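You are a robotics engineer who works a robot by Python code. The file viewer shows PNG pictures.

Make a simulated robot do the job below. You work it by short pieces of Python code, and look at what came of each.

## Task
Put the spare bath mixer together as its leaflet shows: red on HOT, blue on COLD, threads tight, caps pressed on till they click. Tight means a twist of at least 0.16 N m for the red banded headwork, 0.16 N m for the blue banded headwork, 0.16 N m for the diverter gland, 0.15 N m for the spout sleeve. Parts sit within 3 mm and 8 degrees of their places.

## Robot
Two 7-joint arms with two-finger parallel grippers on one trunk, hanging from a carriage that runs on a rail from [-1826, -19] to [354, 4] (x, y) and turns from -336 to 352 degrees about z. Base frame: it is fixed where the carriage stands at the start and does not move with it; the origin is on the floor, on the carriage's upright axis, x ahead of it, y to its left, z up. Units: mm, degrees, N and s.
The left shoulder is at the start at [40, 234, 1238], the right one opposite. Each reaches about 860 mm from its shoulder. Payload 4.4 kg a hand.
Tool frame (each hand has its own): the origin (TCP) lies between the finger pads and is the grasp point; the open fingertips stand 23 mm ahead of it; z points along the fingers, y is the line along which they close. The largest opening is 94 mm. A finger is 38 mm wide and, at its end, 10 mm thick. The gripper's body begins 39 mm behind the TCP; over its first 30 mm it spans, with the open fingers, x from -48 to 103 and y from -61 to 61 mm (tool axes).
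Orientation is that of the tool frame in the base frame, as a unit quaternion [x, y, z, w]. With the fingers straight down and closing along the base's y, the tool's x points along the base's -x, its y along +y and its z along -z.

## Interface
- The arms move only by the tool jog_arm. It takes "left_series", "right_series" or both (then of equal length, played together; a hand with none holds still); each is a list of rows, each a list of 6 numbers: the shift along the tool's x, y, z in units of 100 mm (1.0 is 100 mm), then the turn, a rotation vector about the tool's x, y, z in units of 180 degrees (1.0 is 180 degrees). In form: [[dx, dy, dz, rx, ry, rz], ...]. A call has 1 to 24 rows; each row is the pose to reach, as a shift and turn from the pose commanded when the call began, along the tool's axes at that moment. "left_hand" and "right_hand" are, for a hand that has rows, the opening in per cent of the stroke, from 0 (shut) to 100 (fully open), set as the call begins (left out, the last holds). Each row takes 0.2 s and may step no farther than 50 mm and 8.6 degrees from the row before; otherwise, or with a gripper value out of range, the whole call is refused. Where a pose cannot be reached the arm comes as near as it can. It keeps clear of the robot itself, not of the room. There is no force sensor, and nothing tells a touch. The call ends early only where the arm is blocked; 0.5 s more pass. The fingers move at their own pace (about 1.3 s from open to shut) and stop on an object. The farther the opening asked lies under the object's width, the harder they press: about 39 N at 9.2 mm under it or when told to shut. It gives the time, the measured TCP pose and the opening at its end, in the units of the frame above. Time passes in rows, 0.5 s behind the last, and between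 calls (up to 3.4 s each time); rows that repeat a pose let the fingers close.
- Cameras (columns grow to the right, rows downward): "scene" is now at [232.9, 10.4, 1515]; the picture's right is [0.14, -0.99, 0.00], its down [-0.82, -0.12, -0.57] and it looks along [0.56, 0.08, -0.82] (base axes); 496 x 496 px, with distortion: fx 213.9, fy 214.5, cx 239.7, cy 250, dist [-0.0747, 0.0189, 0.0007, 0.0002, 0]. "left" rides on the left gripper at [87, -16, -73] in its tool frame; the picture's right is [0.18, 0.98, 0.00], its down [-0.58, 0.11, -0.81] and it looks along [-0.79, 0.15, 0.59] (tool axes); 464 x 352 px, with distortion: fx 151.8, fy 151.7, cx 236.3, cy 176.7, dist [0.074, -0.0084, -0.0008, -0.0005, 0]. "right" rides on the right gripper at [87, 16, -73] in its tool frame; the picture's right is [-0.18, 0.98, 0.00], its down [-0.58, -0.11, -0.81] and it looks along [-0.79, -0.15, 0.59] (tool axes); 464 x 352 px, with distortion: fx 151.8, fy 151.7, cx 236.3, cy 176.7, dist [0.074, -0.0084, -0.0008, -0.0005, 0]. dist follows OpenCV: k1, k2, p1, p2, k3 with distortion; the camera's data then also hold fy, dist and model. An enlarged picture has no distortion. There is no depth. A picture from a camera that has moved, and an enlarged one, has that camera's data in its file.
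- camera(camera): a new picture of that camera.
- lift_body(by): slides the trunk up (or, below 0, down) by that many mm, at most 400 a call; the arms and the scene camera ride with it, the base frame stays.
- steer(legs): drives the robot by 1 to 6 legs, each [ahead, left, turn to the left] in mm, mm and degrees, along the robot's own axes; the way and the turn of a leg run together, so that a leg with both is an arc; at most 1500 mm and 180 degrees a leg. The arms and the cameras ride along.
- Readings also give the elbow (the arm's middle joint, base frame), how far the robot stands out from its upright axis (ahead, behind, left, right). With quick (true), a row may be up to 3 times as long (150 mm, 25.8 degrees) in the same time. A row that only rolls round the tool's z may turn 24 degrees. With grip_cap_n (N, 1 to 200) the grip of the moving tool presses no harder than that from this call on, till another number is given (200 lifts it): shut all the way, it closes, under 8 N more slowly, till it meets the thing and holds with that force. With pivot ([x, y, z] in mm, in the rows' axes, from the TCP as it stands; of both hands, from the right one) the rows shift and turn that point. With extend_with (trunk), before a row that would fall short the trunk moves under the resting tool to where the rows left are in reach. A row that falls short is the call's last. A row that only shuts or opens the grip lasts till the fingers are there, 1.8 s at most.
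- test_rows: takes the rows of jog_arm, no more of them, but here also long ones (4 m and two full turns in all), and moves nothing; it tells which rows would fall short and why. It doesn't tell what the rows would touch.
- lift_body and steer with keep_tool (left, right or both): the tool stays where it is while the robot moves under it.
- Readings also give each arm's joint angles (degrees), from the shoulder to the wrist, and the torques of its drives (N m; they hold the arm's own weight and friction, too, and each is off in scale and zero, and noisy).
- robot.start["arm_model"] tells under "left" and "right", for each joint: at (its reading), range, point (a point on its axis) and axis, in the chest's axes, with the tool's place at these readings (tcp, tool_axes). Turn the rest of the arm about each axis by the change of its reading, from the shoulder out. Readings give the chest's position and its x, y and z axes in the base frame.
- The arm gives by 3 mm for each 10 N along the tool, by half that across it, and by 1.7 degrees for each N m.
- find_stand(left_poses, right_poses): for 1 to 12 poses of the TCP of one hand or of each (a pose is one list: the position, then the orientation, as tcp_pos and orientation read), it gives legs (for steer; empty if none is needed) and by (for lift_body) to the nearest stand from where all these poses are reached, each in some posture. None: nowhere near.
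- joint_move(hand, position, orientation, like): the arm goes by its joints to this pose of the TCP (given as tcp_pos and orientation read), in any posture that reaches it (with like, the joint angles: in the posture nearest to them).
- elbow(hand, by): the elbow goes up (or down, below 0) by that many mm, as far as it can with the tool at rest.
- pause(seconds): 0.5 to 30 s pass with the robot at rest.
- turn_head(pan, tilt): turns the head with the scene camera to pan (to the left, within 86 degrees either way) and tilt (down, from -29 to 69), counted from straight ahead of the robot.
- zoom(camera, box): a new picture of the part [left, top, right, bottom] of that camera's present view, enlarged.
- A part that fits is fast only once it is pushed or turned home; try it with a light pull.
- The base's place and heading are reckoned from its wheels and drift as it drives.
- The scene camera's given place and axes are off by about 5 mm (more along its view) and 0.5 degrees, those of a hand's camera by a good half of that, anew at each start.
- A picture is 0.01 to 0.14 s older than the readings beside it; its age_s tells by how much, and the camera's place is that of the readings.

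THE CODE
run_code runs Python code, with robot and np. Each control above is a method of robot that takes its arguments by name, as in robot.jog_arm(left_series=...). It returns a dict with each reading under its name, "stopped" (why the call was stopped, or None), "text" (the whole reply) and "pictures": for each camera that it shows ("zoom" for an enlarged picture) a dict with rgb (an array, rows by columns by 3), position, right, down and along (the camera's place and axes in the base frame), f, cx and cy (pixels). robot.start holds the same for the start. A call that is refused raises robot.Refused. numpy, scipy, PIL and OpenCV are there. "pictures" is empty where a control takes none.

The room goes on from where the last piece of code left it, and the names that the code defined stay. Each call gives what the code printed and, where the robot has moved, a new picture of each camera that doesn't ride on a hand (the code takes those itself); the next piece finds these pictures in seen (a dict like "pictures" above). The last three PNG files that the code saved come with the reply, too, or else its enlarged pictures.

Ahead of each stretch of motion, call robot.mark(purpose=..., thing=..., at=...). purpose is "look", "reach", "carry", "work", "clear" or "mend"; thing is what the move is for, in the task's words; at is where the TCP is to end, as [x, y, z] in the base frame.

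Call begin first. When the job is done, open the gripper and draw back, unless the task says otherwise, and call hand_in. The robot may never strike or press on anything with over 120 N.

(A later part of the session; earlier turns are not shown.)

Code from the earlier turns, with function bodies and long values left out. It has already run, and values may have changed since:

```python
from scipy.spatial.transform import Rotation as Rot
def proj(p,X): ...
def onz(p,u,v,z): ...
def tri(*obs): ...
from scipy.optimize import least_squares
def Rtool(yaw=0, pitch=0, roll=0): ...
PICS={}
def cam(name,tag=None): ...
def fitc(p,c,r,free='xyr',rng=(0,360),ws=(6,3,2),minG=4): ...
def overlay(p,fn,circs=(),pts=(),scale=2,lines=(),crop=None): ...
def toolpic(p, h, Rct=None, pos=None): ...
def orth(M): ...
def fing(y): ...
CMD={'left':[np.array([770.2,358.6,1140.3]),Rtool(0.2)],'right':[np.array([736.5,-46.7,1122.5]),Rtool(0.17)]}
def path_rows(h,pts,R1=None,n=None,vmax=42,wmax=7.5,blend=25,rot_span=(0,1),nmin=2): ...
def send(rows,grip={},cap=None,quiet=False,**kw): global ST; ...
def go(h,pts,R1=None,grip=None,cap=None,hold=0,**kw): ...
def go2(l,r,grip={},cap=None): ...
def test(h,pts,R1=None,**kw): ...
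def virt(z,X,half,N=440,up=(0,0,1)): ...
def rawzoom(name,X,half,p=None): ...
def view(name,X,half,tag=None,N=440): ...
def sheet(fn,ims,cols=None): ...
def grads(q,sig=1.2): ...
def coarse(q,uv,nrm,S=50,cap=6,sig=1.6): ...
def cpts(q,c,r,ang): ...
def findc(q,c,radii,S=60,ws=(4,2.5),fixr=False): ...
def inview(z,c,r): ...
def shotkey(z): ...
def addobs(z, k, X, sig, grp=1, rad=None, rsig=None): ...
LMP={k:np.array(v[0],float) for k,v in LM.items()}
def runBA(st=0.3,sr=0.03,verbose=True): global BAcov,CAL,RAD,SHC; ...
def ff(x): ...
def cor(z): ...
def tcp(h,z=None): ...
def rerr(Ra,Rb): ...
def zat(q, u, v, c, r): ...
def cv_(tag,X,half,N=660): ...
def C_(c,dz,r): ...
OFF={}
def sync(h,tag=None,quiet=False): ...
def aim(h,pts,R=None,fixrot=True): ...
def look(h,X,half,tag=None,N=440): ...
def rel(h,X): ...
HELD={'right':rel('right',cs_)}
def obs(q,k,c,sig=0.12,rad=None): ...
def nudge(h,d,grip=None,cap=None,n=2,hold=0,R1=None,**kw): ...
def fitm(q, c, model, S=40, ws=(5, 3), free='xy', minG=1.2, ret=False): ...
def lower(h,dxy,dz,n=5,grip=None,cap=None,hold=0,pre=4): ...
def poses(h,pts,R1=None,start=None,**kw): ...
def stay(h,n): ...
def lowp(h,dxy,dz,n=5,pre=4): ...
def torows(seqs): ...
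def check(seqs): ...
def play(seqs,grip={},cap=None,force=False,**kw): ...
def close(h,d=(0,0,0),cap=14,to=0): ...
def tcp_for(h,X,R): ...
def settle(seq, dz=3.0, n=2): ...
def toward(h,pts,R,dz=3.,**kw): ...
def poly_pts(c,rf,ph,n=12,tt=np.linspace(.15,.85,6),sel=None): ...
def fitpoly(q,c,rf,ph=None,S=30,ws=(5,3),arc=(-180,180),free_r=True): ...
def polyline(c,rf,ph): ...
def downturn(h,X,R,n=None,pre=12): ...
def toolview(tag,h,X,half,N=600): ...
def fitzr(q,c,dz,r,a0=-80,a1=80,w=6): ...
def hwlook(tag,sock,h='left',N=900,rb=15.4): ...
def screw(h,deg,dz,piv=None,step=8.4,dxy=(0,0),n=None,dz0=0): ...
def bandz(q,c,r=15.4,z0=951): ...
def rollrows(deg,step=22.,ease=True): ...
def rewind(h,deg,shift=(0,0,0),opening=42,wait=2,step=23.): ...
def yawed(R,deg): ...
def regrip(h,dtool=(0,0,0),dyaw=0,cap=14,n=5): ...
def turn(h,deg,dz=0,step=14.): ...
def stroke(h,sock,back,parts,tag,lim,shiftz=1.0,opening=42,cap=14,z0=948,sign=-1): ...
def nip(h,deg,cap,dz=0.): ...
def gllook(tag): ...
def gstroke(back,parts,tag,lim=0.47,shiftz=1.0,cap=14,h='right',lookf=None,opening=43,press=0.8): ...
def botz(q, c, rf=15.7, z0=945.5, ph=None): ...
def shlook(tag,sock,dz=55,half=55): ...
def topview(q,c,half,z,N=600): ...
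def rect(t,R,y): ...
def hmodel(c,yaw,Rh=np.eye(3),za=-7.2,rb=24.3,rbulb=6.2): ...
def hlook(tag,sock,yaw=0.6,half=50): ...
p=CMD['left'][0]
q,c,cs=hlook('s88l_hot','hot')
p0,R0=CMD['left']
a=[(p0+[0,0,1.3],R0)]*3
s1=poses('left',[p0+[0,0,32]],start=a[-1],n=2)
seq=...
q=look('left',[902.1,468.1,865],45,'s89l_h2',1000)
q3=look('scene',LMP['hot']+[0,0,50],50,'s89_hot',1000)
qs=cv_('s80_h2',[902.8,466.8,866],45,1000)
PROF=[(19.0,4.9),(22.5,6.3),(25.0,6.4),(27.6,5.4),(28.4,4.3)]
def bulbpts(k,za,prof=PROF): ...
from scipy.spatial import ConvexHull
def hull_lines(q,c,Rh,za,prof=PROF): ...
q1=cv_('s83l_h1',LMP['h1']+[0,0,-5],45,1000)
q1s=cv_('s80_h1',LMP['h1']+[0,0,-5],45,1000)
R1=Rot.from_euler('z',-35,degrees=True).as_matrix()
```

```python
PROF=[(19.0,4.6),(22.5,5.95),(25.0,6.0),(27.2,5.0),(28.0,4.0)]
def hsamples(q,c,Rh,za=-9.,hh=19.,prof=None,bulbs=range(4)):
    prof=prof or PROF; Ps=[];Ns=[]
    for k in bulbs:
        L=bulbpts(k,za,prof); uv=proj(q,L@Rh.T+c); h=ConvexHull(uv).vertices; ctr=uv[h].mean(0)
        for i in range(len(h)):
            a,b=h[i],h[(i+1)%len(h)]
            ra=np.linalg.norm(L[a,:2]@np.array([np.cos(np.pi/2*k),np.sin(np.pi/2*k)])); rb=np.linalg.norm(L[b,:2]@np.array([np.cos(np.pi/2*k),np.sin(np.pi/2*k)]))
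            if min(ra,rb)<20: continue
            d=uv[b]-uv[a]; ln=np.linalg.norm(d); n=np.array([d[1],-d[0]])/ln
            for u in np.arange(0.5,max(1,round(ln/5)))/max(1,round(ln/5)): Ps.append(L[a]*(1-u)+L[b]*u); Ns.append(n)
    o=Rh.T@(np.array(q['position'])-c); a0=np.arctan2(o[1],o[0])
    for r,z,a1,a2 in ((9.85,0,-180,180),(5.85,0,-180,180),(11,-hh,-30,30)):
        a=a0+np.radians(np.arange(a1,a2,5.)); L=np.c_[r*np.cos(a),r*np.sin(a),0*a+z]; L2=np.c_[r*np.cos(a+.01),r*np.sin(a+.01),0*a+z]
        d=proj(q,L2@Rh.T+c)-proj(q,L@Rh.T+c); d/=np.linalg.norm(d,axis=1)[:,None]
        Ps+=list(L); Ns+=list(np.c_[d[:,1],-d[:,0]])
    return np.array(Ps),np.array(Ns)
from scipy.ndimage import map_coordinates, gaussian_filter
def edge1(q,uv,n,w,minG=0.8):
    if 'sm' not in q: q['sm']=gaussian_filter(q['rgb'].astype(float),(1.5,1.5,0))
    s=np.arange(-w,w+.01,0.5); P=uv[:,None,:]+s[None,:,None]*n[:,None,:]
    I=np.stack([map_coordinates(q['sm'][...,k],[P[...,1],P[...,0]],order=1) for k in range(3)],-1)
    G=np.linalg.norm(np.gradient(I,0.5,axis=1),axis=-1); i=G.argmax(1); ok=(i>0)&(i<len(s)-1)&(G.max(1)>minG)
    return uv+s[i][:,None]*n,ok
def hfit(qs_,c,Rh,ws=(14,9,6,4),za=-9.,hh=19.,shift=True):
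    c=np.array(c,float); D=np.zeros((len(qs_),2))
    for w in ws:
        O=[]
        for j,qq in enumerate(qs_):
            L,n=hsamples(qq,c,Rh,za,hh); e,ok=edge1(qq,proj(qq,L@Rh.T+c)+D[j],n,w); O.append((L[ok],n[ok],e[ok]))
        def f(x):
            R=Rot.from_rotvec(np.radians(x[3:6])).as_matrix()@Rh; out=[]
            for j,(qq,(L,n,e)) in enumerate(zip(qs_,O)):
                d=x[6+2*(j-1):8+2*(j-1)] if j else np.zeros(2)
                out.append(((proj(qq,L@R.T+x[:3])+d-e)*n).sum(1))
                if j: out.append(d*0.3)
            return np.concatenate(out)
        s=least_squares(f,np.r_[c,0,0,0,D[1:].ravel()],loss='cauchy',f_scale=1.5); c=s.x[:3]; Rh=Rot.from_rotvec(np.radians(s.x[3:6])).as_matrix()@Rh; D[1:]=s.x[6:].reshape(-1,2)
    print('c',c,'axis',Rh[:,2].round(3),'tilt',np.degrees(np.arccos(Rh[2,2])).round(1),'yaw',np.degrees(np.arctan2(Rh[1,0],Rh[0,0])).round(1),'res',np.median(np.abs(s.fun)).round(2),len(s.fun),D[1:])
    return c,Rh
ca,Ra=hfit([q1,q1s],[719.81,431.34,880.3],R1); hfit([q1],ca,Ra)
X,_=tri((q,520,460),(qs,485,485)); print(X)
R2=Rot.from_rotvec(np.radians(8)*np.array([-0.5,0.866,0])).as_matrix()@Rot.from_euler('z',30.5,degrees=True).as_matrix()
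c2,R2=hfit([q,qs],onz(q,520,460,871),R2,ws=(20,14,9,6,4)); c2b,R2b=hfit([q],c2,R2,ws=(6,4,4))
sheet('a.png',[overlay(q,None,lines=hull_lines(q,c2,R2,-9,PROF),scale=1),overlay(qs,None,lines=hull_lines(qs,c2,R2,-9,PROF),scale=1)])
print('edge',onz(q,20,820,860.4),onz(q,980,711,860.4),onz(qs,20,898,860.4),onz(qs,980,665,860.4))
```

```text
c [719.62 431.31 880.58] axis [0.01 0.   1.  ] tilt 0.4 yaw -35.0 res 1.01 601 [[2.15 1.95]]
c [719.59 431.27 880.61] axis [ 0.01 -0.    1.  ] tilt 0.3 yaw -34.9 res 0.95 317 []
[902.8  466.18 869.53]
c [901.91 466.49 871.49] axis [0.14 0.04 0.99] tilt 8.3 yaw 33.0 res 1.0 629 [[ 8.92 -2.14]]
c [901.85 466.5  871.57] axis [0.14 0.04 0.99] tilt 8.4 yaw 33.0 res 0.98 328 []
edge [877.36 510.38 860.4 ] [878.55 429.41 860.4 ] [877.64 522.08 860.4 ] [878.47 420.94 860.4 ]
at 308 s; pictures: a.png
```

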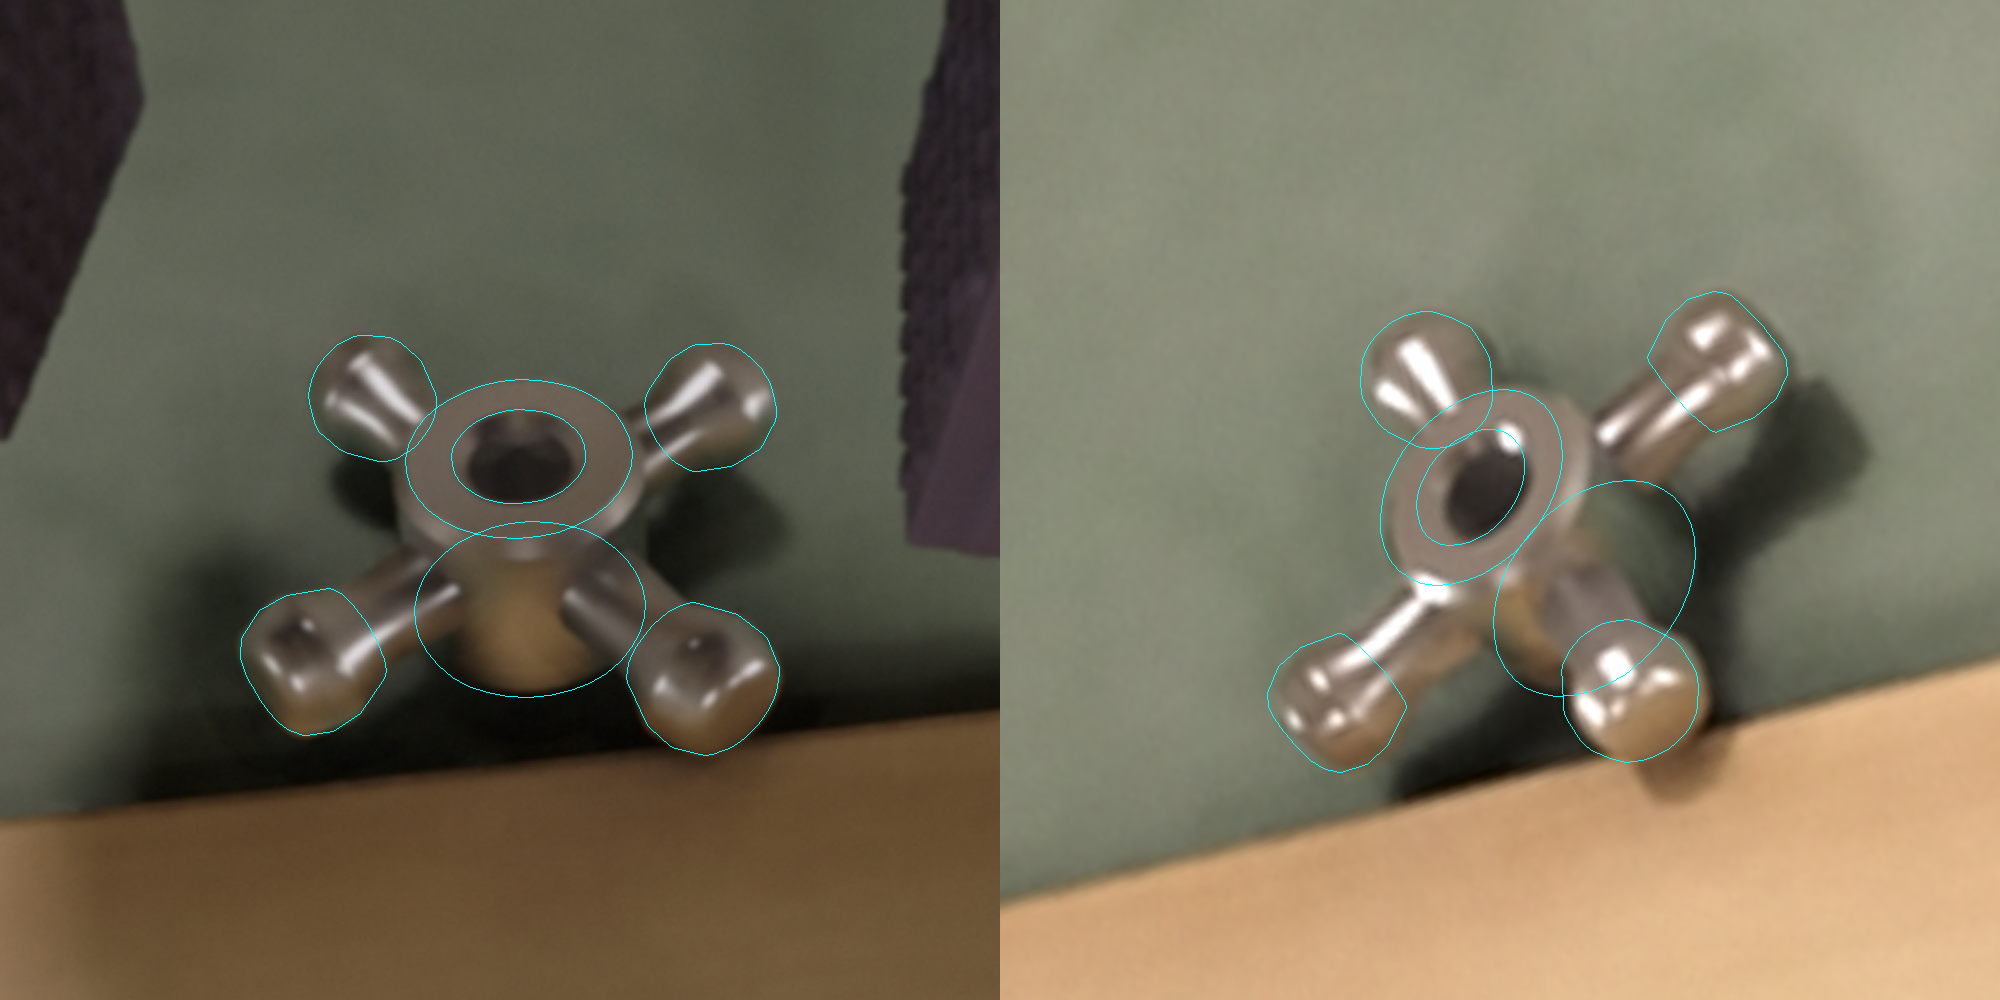

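```python
c2,R2=c2b,R2b
RG2=R2@Rtool(-45); print(RG2.round(3))
Xg=c2-RG2@np.array([0,0,9.8]); print(Xg)
for y in (22.5,28,38,-22.5,-28,-38):
    print(y,[(Xg+RG2@np.array([x,y,23])).round(1) for x in (19,-19)])
robot.mark(purpose='reach',thing='second cross handle',at=[float(x) for x in Xg.round(1)])
ax=RG2[:,2]
seq=poses('left',n=5,blend=5,rot_span=(0,.6),**aim('left',[Xg-ax*20,Xg-ax*2.0],RG2))
play({'left':seq},grip={'left':57})
sync('left','s90_left'); q=look('left',c2+[0,0,-5],45,'s90l_h2',1000)
c3,R3=hfit([q],c2,R2,ws=(20,14,9,6,4)); t,Rt=tcp('left'); print(rel('left',c3),np.degrees(Rot.from_matrix(Rt.T@R3@Rtool(-45)).as_rotvec()))
sheet('a.png',[overlay(q,None,lines=hull_lines(q,c3,R3,-9,PROF),scale=1)])
```

```text
[[-0.97  0.2  -0.14]
 [ 0.21  0.98 -0.04]
 [ 0.13 -0.07 -0.99]]
[903.22 466.93 881.27]
22.5 [array([886.2, 491.9, 859.3]), array([923. , 483.8, 854.5])]
28 [array([887.3, 497.3, 858.9]), array([924.2, 489.2, 854.1])]
38 [array([889.4, 507.1, 858.2]), array([926.2, 499. , 853.4])]
-22.5 [array([877. , 448. , 862.6]), array([913.8, 439.9, 857.7])]
-28 [array([875.9, 442.6, 862.9]), array([912.7, 434.5, 858.1])]
-38 [array([873.8, 432.9, 863.7]), array([910.6, 424.8, 858.8])]
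left t 309.6 cmd [905.1 464.4 882.1] read-cmd [ 0.3  0.6 -0.8] rot [-0.02 -0.13  0.16] grip 58.4 
    q [65.6, 29.9, -93.0, 22.4, 97.6, -72.8, -21.1] tq [30.51, 6.57, 1.41, -0.18, -0.06, -0.08, 0.0]
left true [904.2  465.79 881.5 ] off [-0.93  1.4  -0.59] rot [ 0.04 -0.1   0.22] tilt [ -3.28   7.62 -11.99]
c [901.93 466.52 871.26] axis [0.14 0.05 0.99] tilt 8.5 yaw 33.0 res 0.58 325 []
[ 1.07  0.98 10.42] [0.35 0.02 0.12]
at 310 s; pictures: scene, a.png
```

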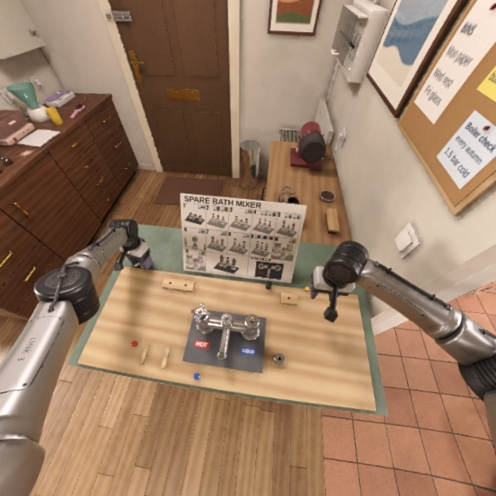

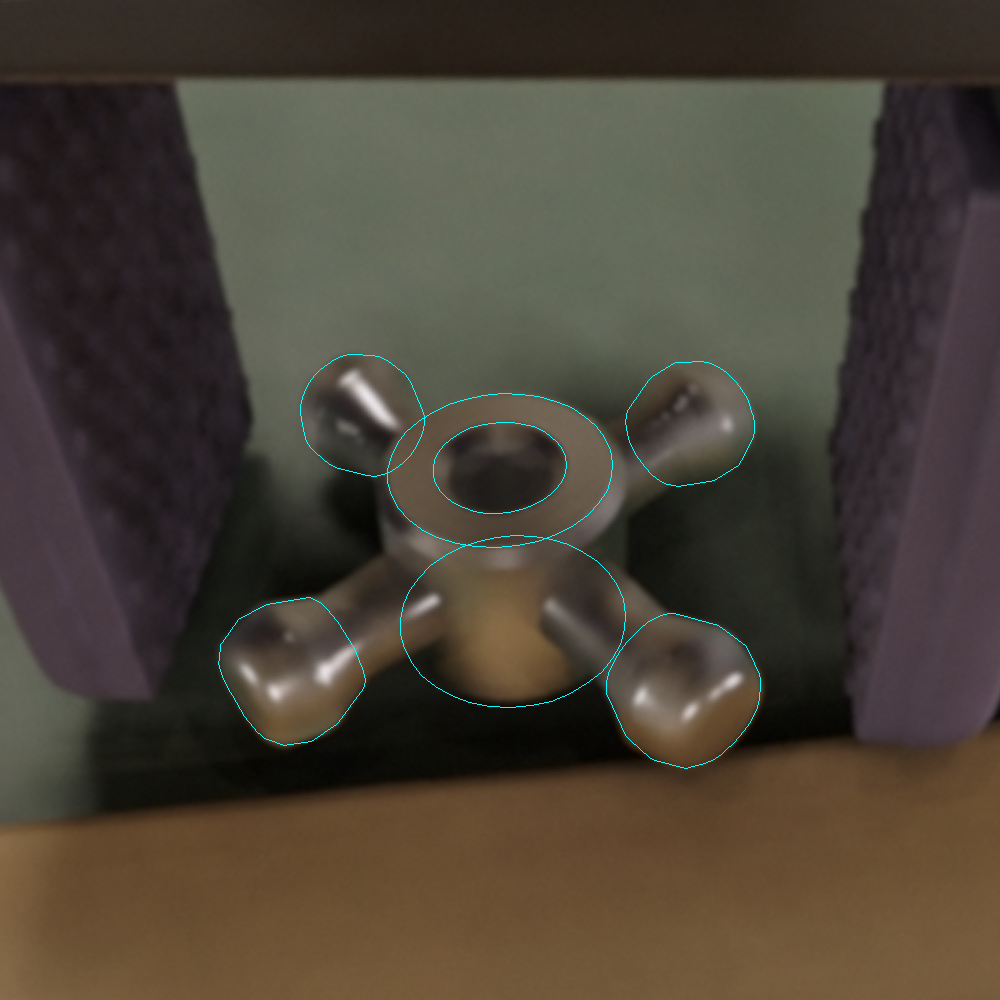

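```python
regrip('left',(0.7,0.9,1.0),0,cap=14,n=6)
def hheld(tag,guess=(0,0,9.6),half=45,mid=None,N=1000):
    sync('left'); t,Rt=tcp('left'); top=t+Rt@np.array(guess,float); q=look('left',top+[0,0,-5] if mid is None else mid,half,tag,N)
    c,Rh=hfit([q],top,Rt@Rtool(-45).T,ws=(14,9,6,4)); v=rel('left',c); Rrel=Rt.T@Rh
    print('in tool',v,np.degrees(Rot.from_matrix(Rrel@Rtool(-45)).as_rotvec())); return q,c,Rh,v,Rrel
q,c3,R3,v,Rrel=hheld('s91l_h2')
sheet('a.png',[overlay(q,None,lines=hull_lines(q,c3,R3,-9,PROF),scale=1)])
```

```text
left t 311.2 cmd [904.5 465.4 881.1] read-cmd [-1.1  1.2 -1.1] rot [ 0.09 -0.15  0.15] grip 44.8 
    q [65.5, 30.1, -93.0, 22.8, 97.4, -72.7, -20.9] tq [30.12, 6.05, 1.45, -0.26, -0.02, -0.14, -0.03]
left true [903.05 466.88 880.27] off [-1.45  1.5  -0.86] rot [ 0.08 -0.    0.18] tilt [ -3.25   7.72 -12.03]
c [901.66 466.57 870.55] axis [0.14 0.05 0.99] tilt 8.5 yaw 32.9 res 0.85 305 []
in tool [0.05 0.1  9.82] [ 0.59 -0.18  0.2 ]
at 311 s; pictures: scene, a.png
```

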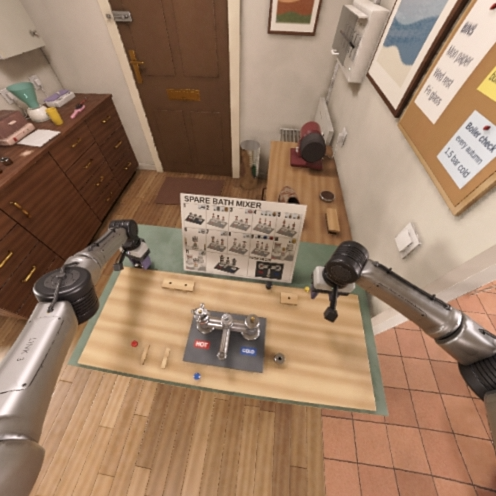

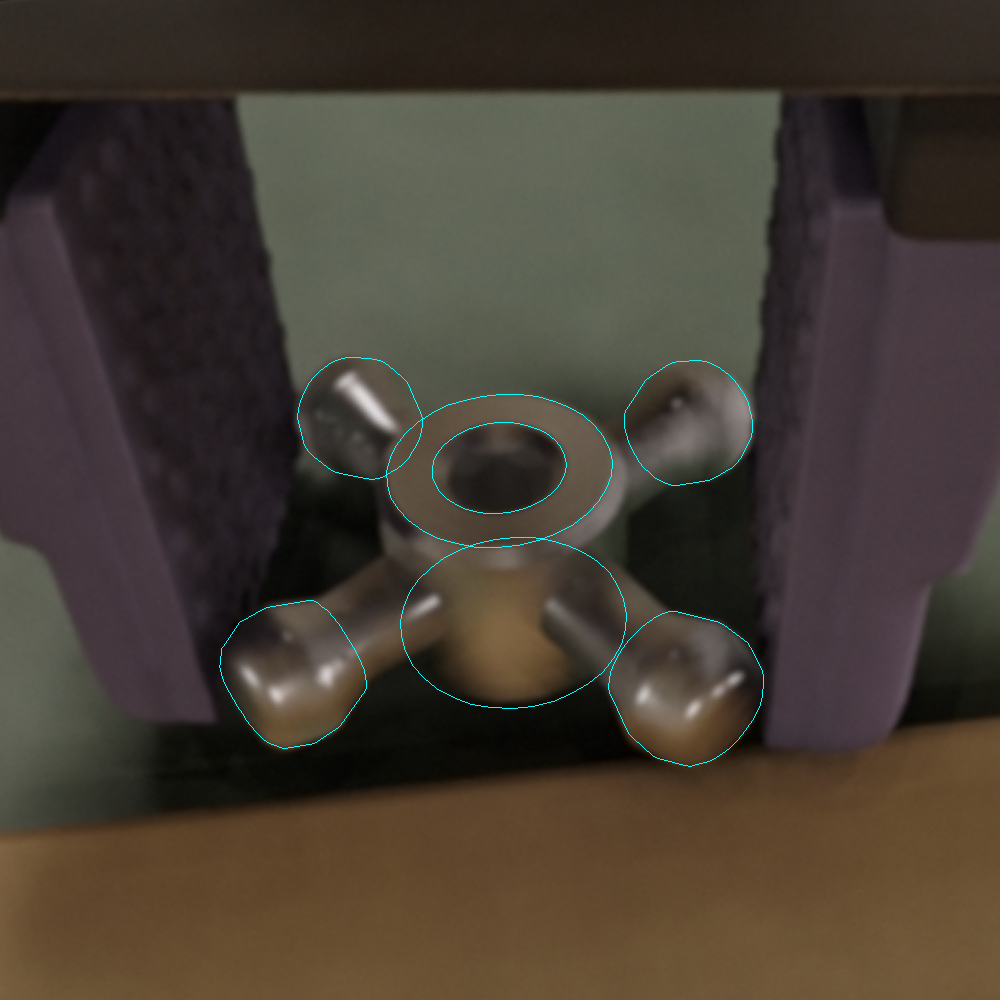

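```python
HELD['left']=np.array([0.05,0.1,9.8])
p0,R0=CMD['left']
OFF['left']=(np.array([0.3,1.0,-0.8]),np.eye(3))
RH=Rtool(-44.4); X=tcp_for('left',[LMP['cold'][0]+0.4,LMP['cold'][1]+0.4,1008.6+21+19],RH); print(X)
robot.mark(purpose='carry',thing='second cross handle',at=[float(x) for x in X.round(1)])
seq=toward('left',[p0+[-2,1,55],[790,300,1045],[712,40,1072],[X[0]+0.5,X[1]+4,1071],X],RH,blend=25,vmax=42,rot_span=(0.1,0.8))
print(len(seq),[s[0].round(0) for s in seq])
play({'left':seq})
def spintop(tag,sock,z=1008.6):
    qc=cv_(tag,[LMP[sock][0],LMP[sock][1],1005],15,600); cc,rr,e=findc(qc,[LMP[sock][0],LMP[sock][1],z],[2.5],S=80); print('tip',cc,rr,e); return cc,overlay(qc,None,[C_(cc,0,2.5),C_(cc,-1.5,4)],scale=1)
q,c3,R3,v,Rrel=hheld('s92l_cold',half=50,mid=np.r_[LMP['cold'][:2],1020],N=1100)
cc,im=spintop('s92l_cold','cold'); print('need',cc-(c3-R3[:,2]*19))
sheet('a.png',[overlay(q,None,lines=hull_lines(q,c3,R3,-9,PROF),scale=1),im])
```

```text
[ 703.81    2.58 1058.4 ]
19 [array([904., 465., 890.]), array([903., 465., 913.]), array([894., 453., 945.]), array([873., 423., 965.]), array([853., 392., 985.]), array([ 832.,  362., 1004.]), array([ 812.,  332., 1024.]), array([ 792.,  300., 1042.]), array([ 779.,  262., 1050.]), array([ 767.,  222., 1054.]), array([ 755.,  183., 1058.]), array([ 743.,  143., 1062.]), array([ 731.,  104., 1066.]), array([ 719.,   64., 1070.]), array([ 709.,   29., 1072.]), array([ 705.,    7., 1069.]), array([ 704.,    2., 1062.]), array([ 704.,    2., 1061.]), array([ 704.,    2., 1059.])]
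left t 315.3 cmd [ 703.5    1.6 1059.2] read-cmd [-1.1  1.7 -2.1] rot [0.3  0.13 0.24] grip 44.8 
    q [83.1, 18.1, -98.5, 110.5, 80.2, -82.7, 49.2] tq [25.95, 0.25, 6.26, 3.27, -0.01, 0.13, -0.01]
left true [ 702.9     4.02 1057.38] off [-0.61  2.44 -1.82] rot [0.31 0.24 0.21] tilt [  0.2    0.35 -44.19]
c [ 703.14    3.99 1047.25] axis [-0. -0.  1.] tilt 0.2 yaw 0.8 res 0.96 353 []
in tool [-0.27  0.14 10.13] [-0.13 -0.47  0.06]
tip [ 704.26    2.67 1008.6 ] [2.48] 0.4499567763436135
need [  1.06  -1.35 -19.65]
at 315 s; pictures: scene
```

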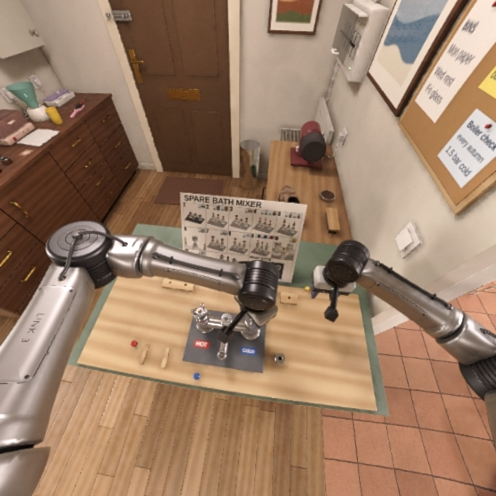

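```python
cs,es,n=fitm(q,np.r_[cc[:2],980.7],[(0,18.95,-180,180),(0,6.25,-120,120)],S=0,ws=(6,4)); print('shroud',cs,es,n)
sheet('a.png',[overlay(q,None,[C_(cs,0,18.95),C_(cc,0,2.5)],lines=hull_lines(q,c3,R3,-9,PROF),scale=0.9)])
```

```text
shroud [704.05   3.56 980.7 ] 0.77 263
at 315 s; pictures: a.png
```

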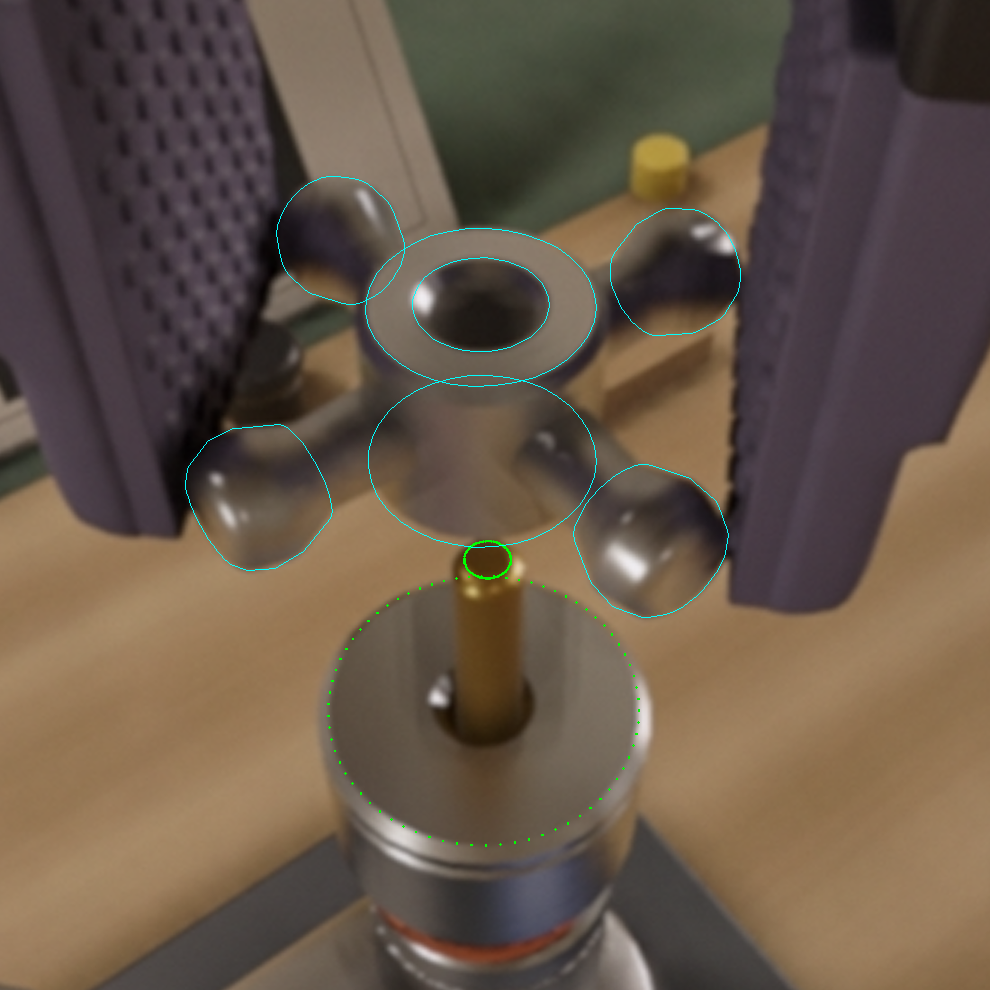

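```python
robot.mark(purpose='carry',thing='second cross handle',at=[704.0,2.8,1010.0])
p=CMD['left'][0]
play({'left':poses('left',[p+[0.8,-0.7,-9],p+[0.8,-0.7,-26]],n=5,blend=3)})
q,c3,R3,v,Rrel=hheld('s93l_cold',half=50,mid=np.r_[LMP['cold'][:2],1005],N=1000)
ok=abs(v[2]-10)<1 and OFF['left'][0][2]<0.8 and R3[2,2]>0.9994
print(ok)
im0=overlay(q,None,lines=hull_lines(q,c3,R3,-9,PROF),scale=0.8); ims=[im0]
if ok:
    p=CMD['left'][0]; play({'left':poses('left',[p+[0,0,-(c3[2]-1000.3)-1.7]],n=4)})
    q,c3,R3,v,Rrel=hheld('s94l_cold',half=50,mid=np.r_[LMP['cold'][:2],995],N=1000); ims.append(overlay(q,None,lines=hull_lines(q,c3,R3,-9,PROF),scale=0.8))
sheet('a.png',ims)
```

```text
left t 316.6 cmd [ 704.3    0.9 1033.2] read-cmd [-1.3  2.6 -2. ] rot [0.3  0.13 0.24] grip 44.8 
    q [80.7, 17.6, -100.1, 108.9, 77.4, -81.1, 48.7] tq [25.8, -0.68, 6.16, 3.45, -0.03, 0.21, -0.13]
left true [ 703.48    2.31 1031.6 ] off [-0.83  1.43 -1.6 ] rot [0.31 0.15 0.29] tilt [  0.23   0.26 -44.11]
c [ 703.8     2.21 1021.37] axis [-0. -0.  1.] tilt 0.3 yaw 0.8 res 0.94 304 []
in tool [-0.35  0.13 10.23] [-0.13 -0.42  0.07]
True
left t 317.7 cmd [ 704.3    0.9 1010.4] read-cmd [ 0.3  1.1 -0.3] rot [0.19 0.17 0.24] grip 44.8 
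    q [78.7, 17.3, -101.2, 107.5, 75.3, -79.8, 48.1] tq [25.72, -0.95, 5.76, 3.6, 0.05, 0.05, -0.1]
left true [ 704.33    1.39 1012.13] off [0.02 0.51 1.7 ] rot [0.26 0.23 0.24] tilt [  0.16   0.32 -44.16]
c [ 704.56    1.37 1002.  ] axis [-0.01 -0.    1.  ] tilt 0.4 yaw 0.8 res 0.92 284 []
in tool [-0.24  0.14 10.13] [-0.31 -0.53  0.05]
at 318 s; pictures: scene, a.png
```

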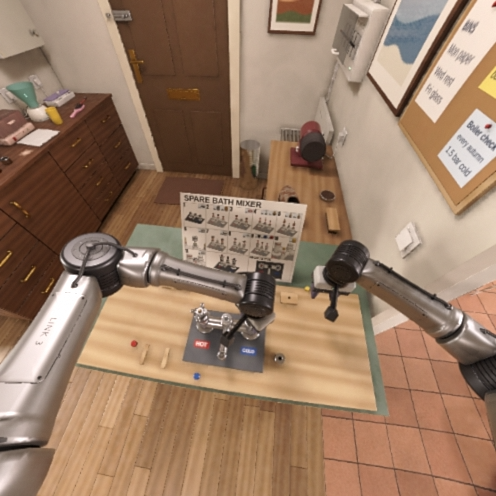

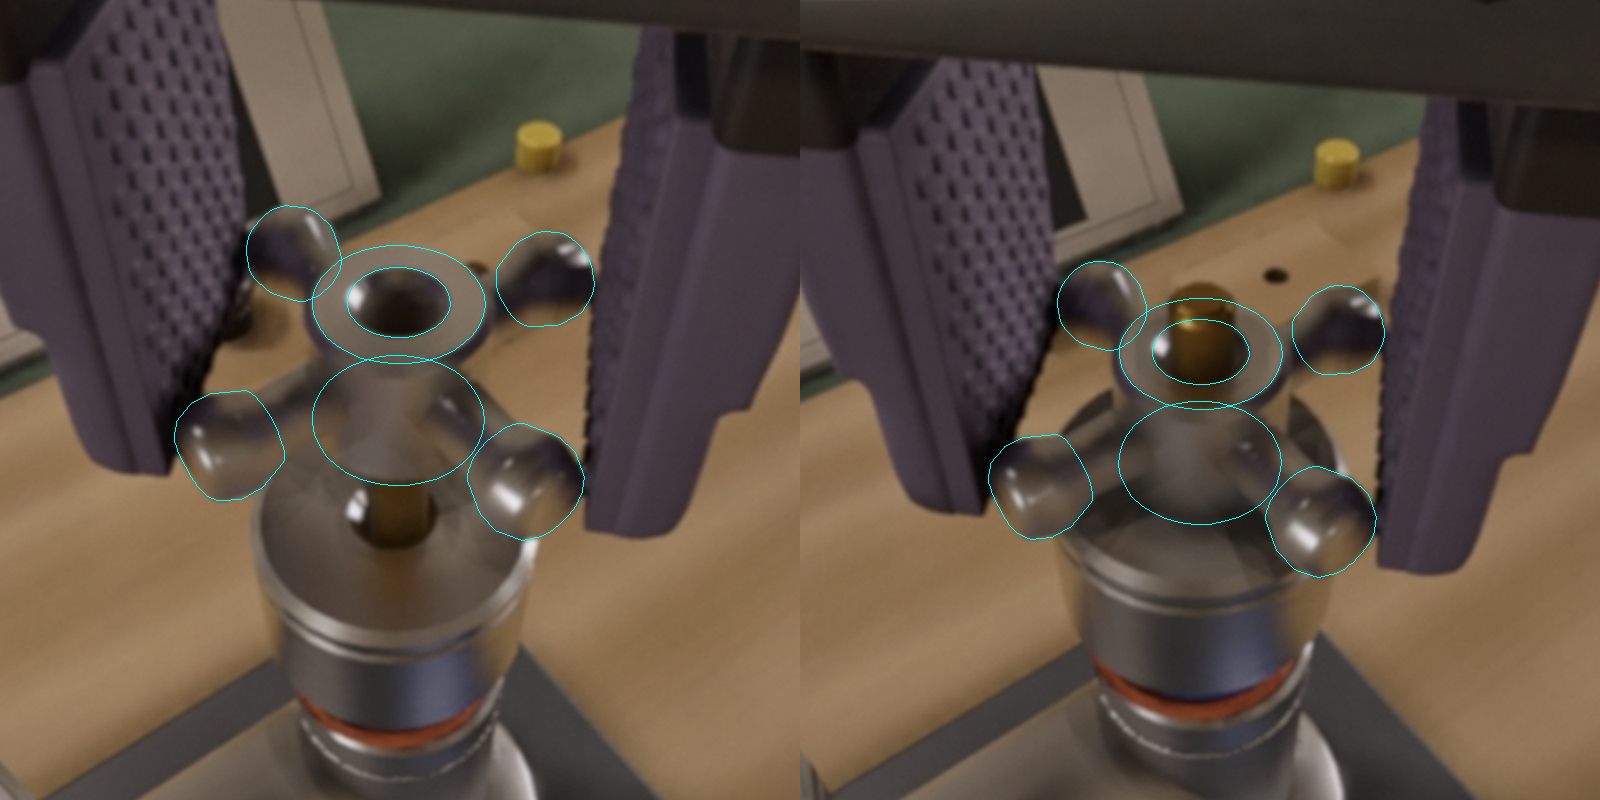

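```python
cam('scene','s94_scene'); cam('right','s94_right'); cam('left')
G={'red':[608,364,870],'blue':[548,146,870],'knob':[862,-44,875],'aer':[876,-187,870]}
ims=[look('scene',G[k],25,'s94_'+k,450) for k in G]
ims+=[cv_('s2l_redcap',G['red'],25,450),look('left',G['blue'],25,'s94l_blue',450),look('right',G['knob'],25,'s94r_knob',450),look('right',G['aer'],25,'s94r_aer',450)]
sheet('a.png',ims,4)
```

```text
at 318 s; pictures: a.png
```

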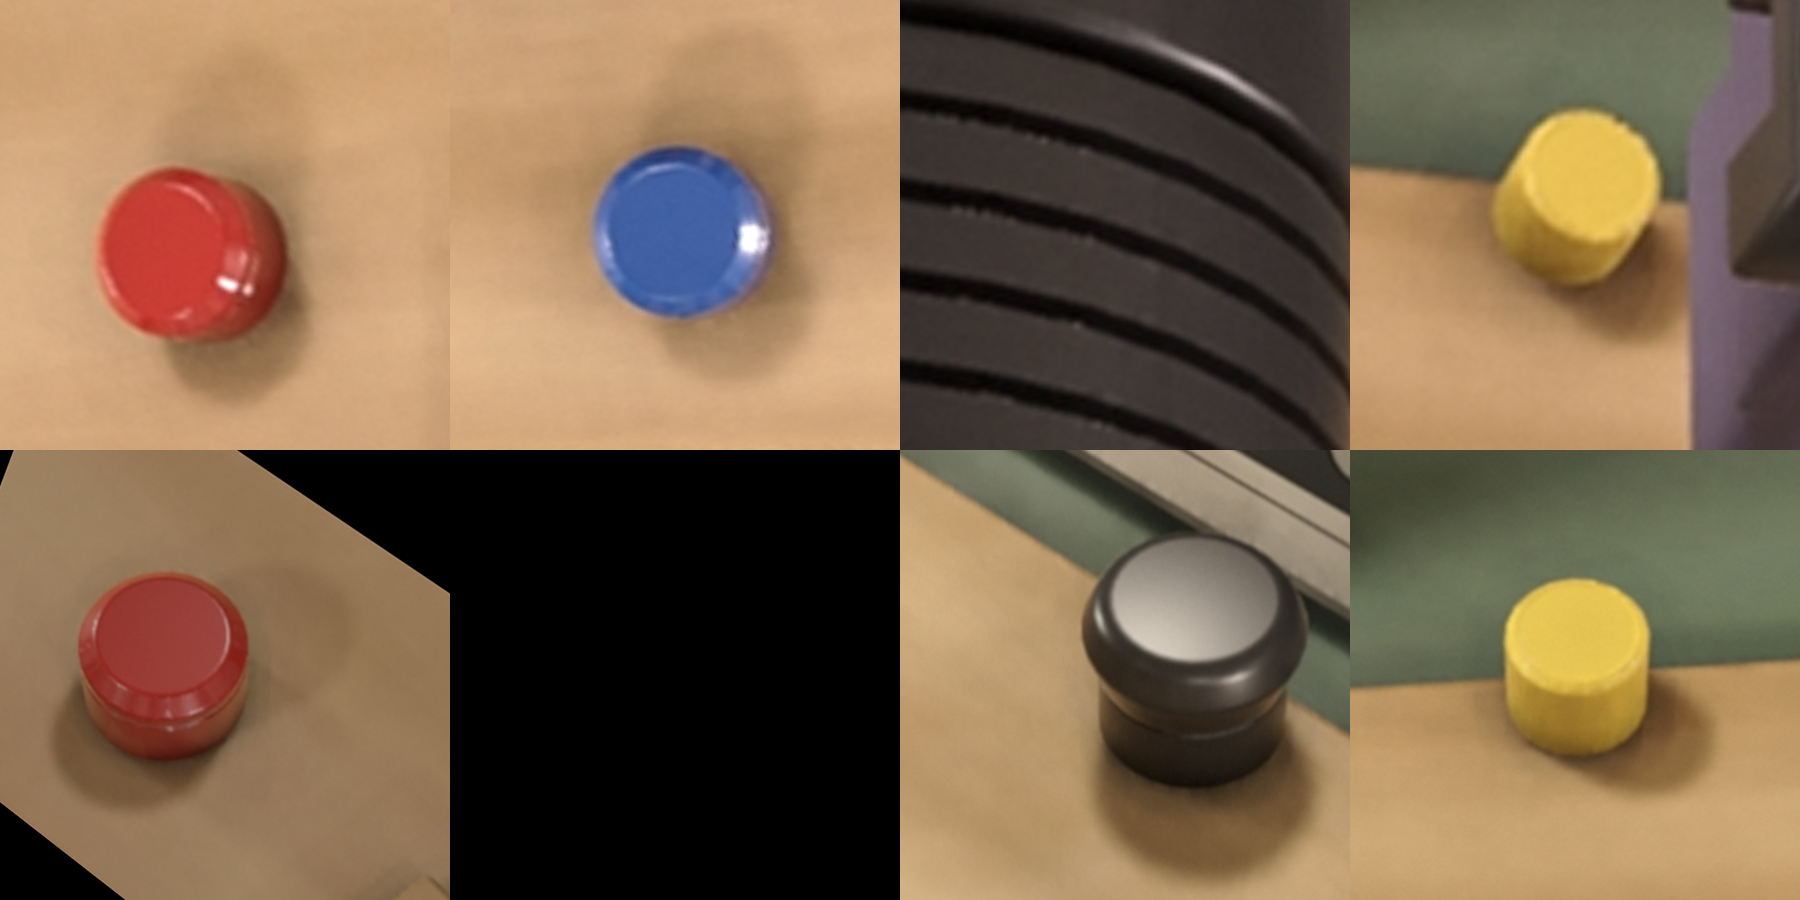

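```python
Xr,e=tri((ims[0],168,250),(ims[4],163,187)); print('red',Xr,e)
print(findc(ims[4],Xr,[7.2],S=10), zat(ims[4],163,309,Xr,9.5))
print('blue',onz(ims[1],222,232,Xr[2]))
Xa,e=tri((ims[3],238,173),(ims[7],227,183)); print('aer',Xa,e, zat(ims[7],227,305,Xa,8))
ks=[k for k in PICS if PICS[k].get('cam')=='scene' and not k.endswith('scene') and np.all(np.abs(proj(cor(PICS[k]),np.array(G['knob']))-248)<220)]; print(ks)
ql=cv_('s92l_cold',G['knob'],25,450); qk=cv_(ks[-1],G['knob'],25,450) if ks else ql
for z in (878,880,882,884): 
    X=onz(ims[6],295,150,z); print(z,X,zat(ims[6],293,336,X,10.8))
sheet('a.png',[ql,qk])
```

```text
red [605.53 371.43 870.24] [0.51, 0.51]
(array([605.91, 372.34, 870.24]), array([7.54]), 0.3701312352342354) 859.5369541289745
blue [547.16 146.24 870.24]
aer [ 881.83 -188.01  870.51] [0.54, 0.54] 857.0353924227055
['s2_far', 's0_mix', 's_now', 's94_knob']
878 [873.61 -44.44 878.  ] 858.1545444002852
880 [872.16 -45.6  880.  ] 860.448642201799
882 [870.71 -46.75 882.  ] 862.7427385748579
884 [869.26 -47.91 884.  ] 865.0368335195112
at 318 s; pictures: a.png
```

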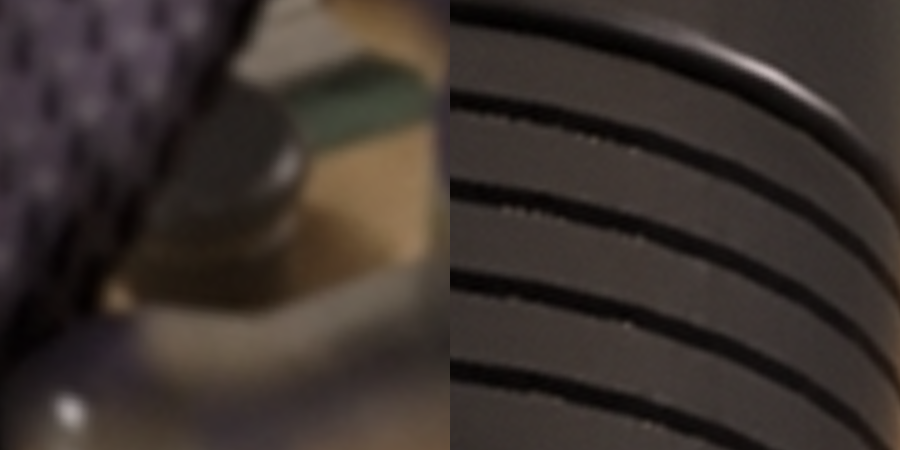

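```python
P=[895,-110,865]
qa=look('right',P,60,'s94r_lf',800); qb=look('scene',P,60,'s94_lf',800)
P2=[1050,-110,1110]
qc=look('right',P2,80,'s94r_lf2',800); qd=look('scene',P2,80,'s94_lf2',800)
sheet('a.png',[qa,qb,qc,qd],2)
```

```text
at 318 s; pictures: a.png
```

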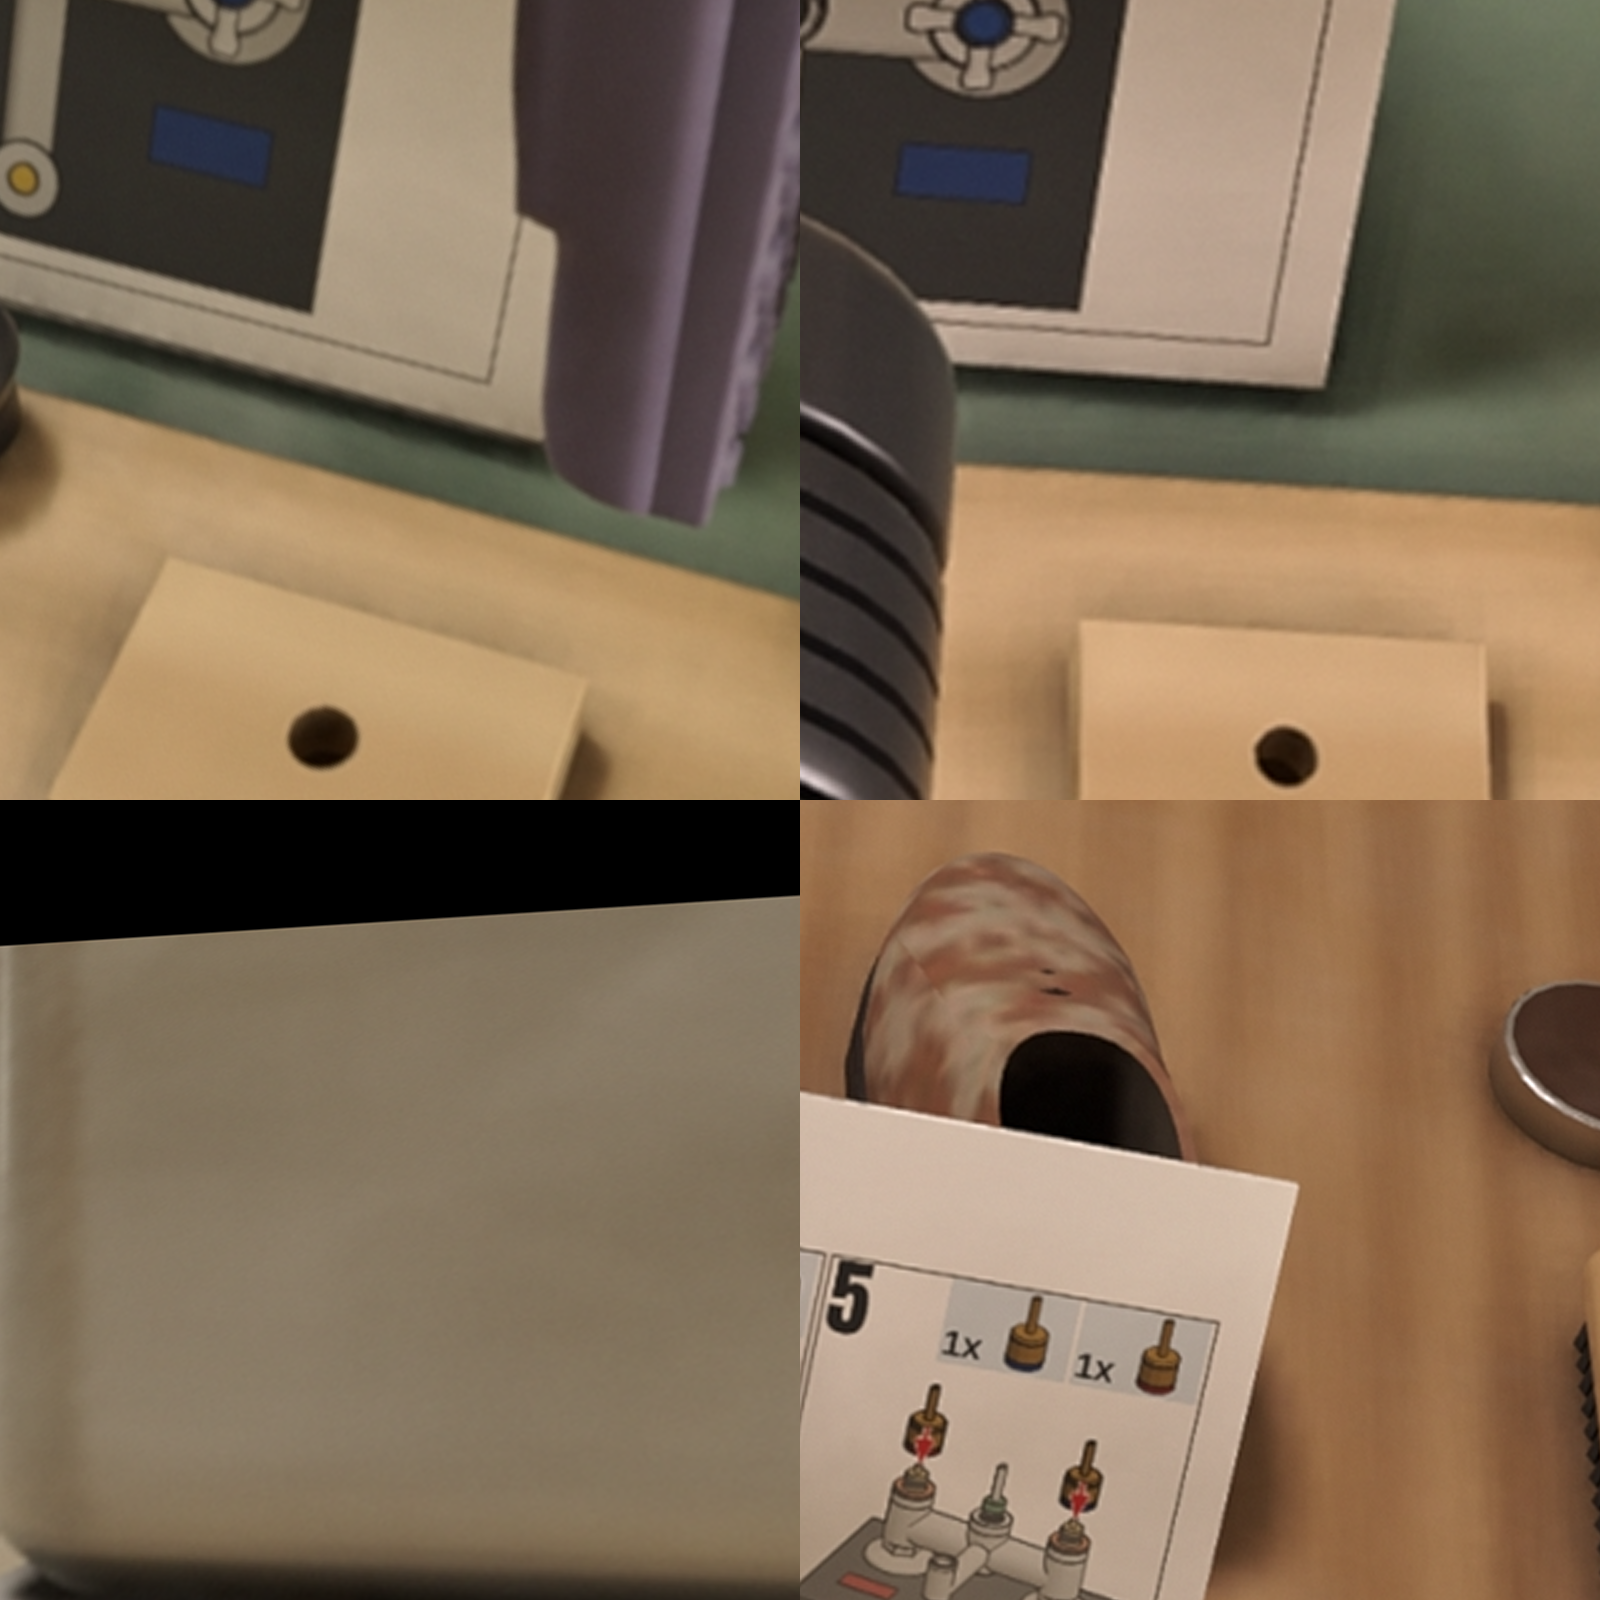

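```python
L=[((489,383),(469,343)),((313,313),(280,311)),((265,188),(226,206)),((155,104),(102,143))]
PP=[]
for a,b in L:
    X,e=tri((qa,*a),(qb,*b)); print(X,e); PP.append(X)
print('hole',tri((qa,324,738),(qb,487,757)),'corner',tri((qa,168,559),(qb,281,620)))
# bottom corner on the plane through these
qe=look('right',[940,-60,930],60,'s94r_lf3',800); qf=look('scene',[940,-60,930],60,'s94_lf3',800); sheet('a.png',[qe,qf])
```

```text
[ 906.96 -121.01  860.63] [0.81, 0.81]
[908.04 -91.51 864.46] [0.58, 0.58]
[916.62 -80.89 880.2 ] [0.57, 0.57]
[921.24 -61.26 887.65] [0.67, 0.67]
hole (array([ 834.28, -121.48,  871.61]), [0.66, 0.66]) corner (array([853.75, -91.22, 871.15]), [0.76, 0.76])
at 318 s; pictures: a.png
```

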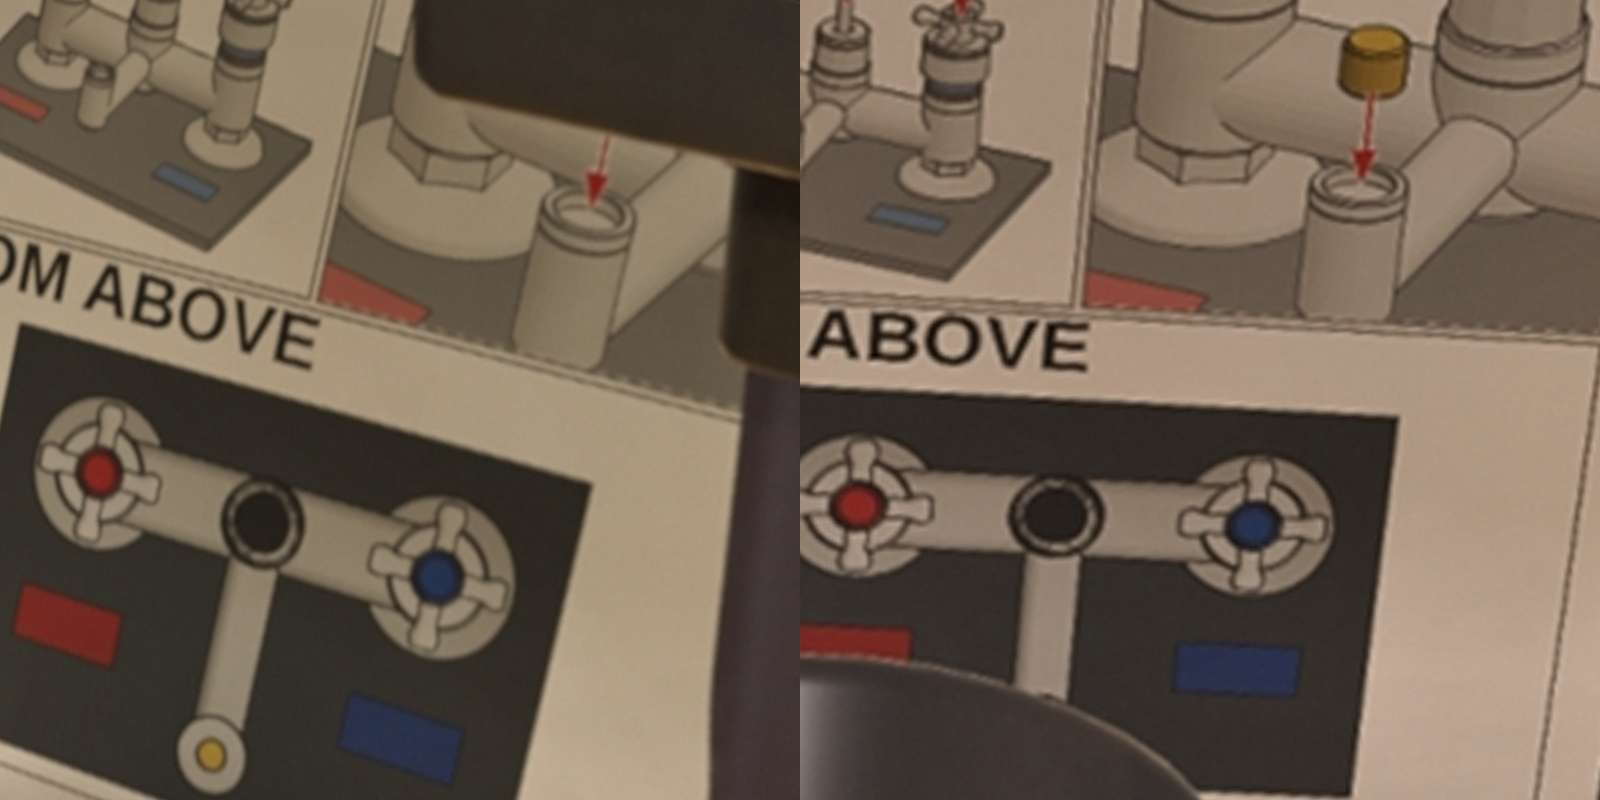

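```python
qm=cv_('s83_mix',LMP['mid']+[-20,0,20],120,1000)
for z in (864,868): print(z,onz(qm,75,957,z),onz(qm,900,945,z))
print([k for k in PICS if k.endswith('_left') and np.all(np.abs(proj(cor(PICS[k]),np.array([607,76,940.]))-[232,176])<[220,170])])
qa=look('scene',[607,76,935],25,'s94_sp',600); qb=look('left',[607,76,935],25,'s94l_sp',600)
qc=look('scene',[560,146,865],40,'s94_bl',600)
sheet('a.png',[qa,qb,qc])
```

```text
864 [582.83 201.31 864.  ] [584.3  -19.41 864.  ]
868 [582.5 200.3 868. ] [583.97 -19.21 868.  ]
['s9_left', 's10_left', 's11_left', 's12_left', 's27_left', 's38_left', 's39_left', 's40_left', 's52_left', 's55_left', 's80_left', 's83_left', 's89_left']
at 318 s; pictures: a.png
```

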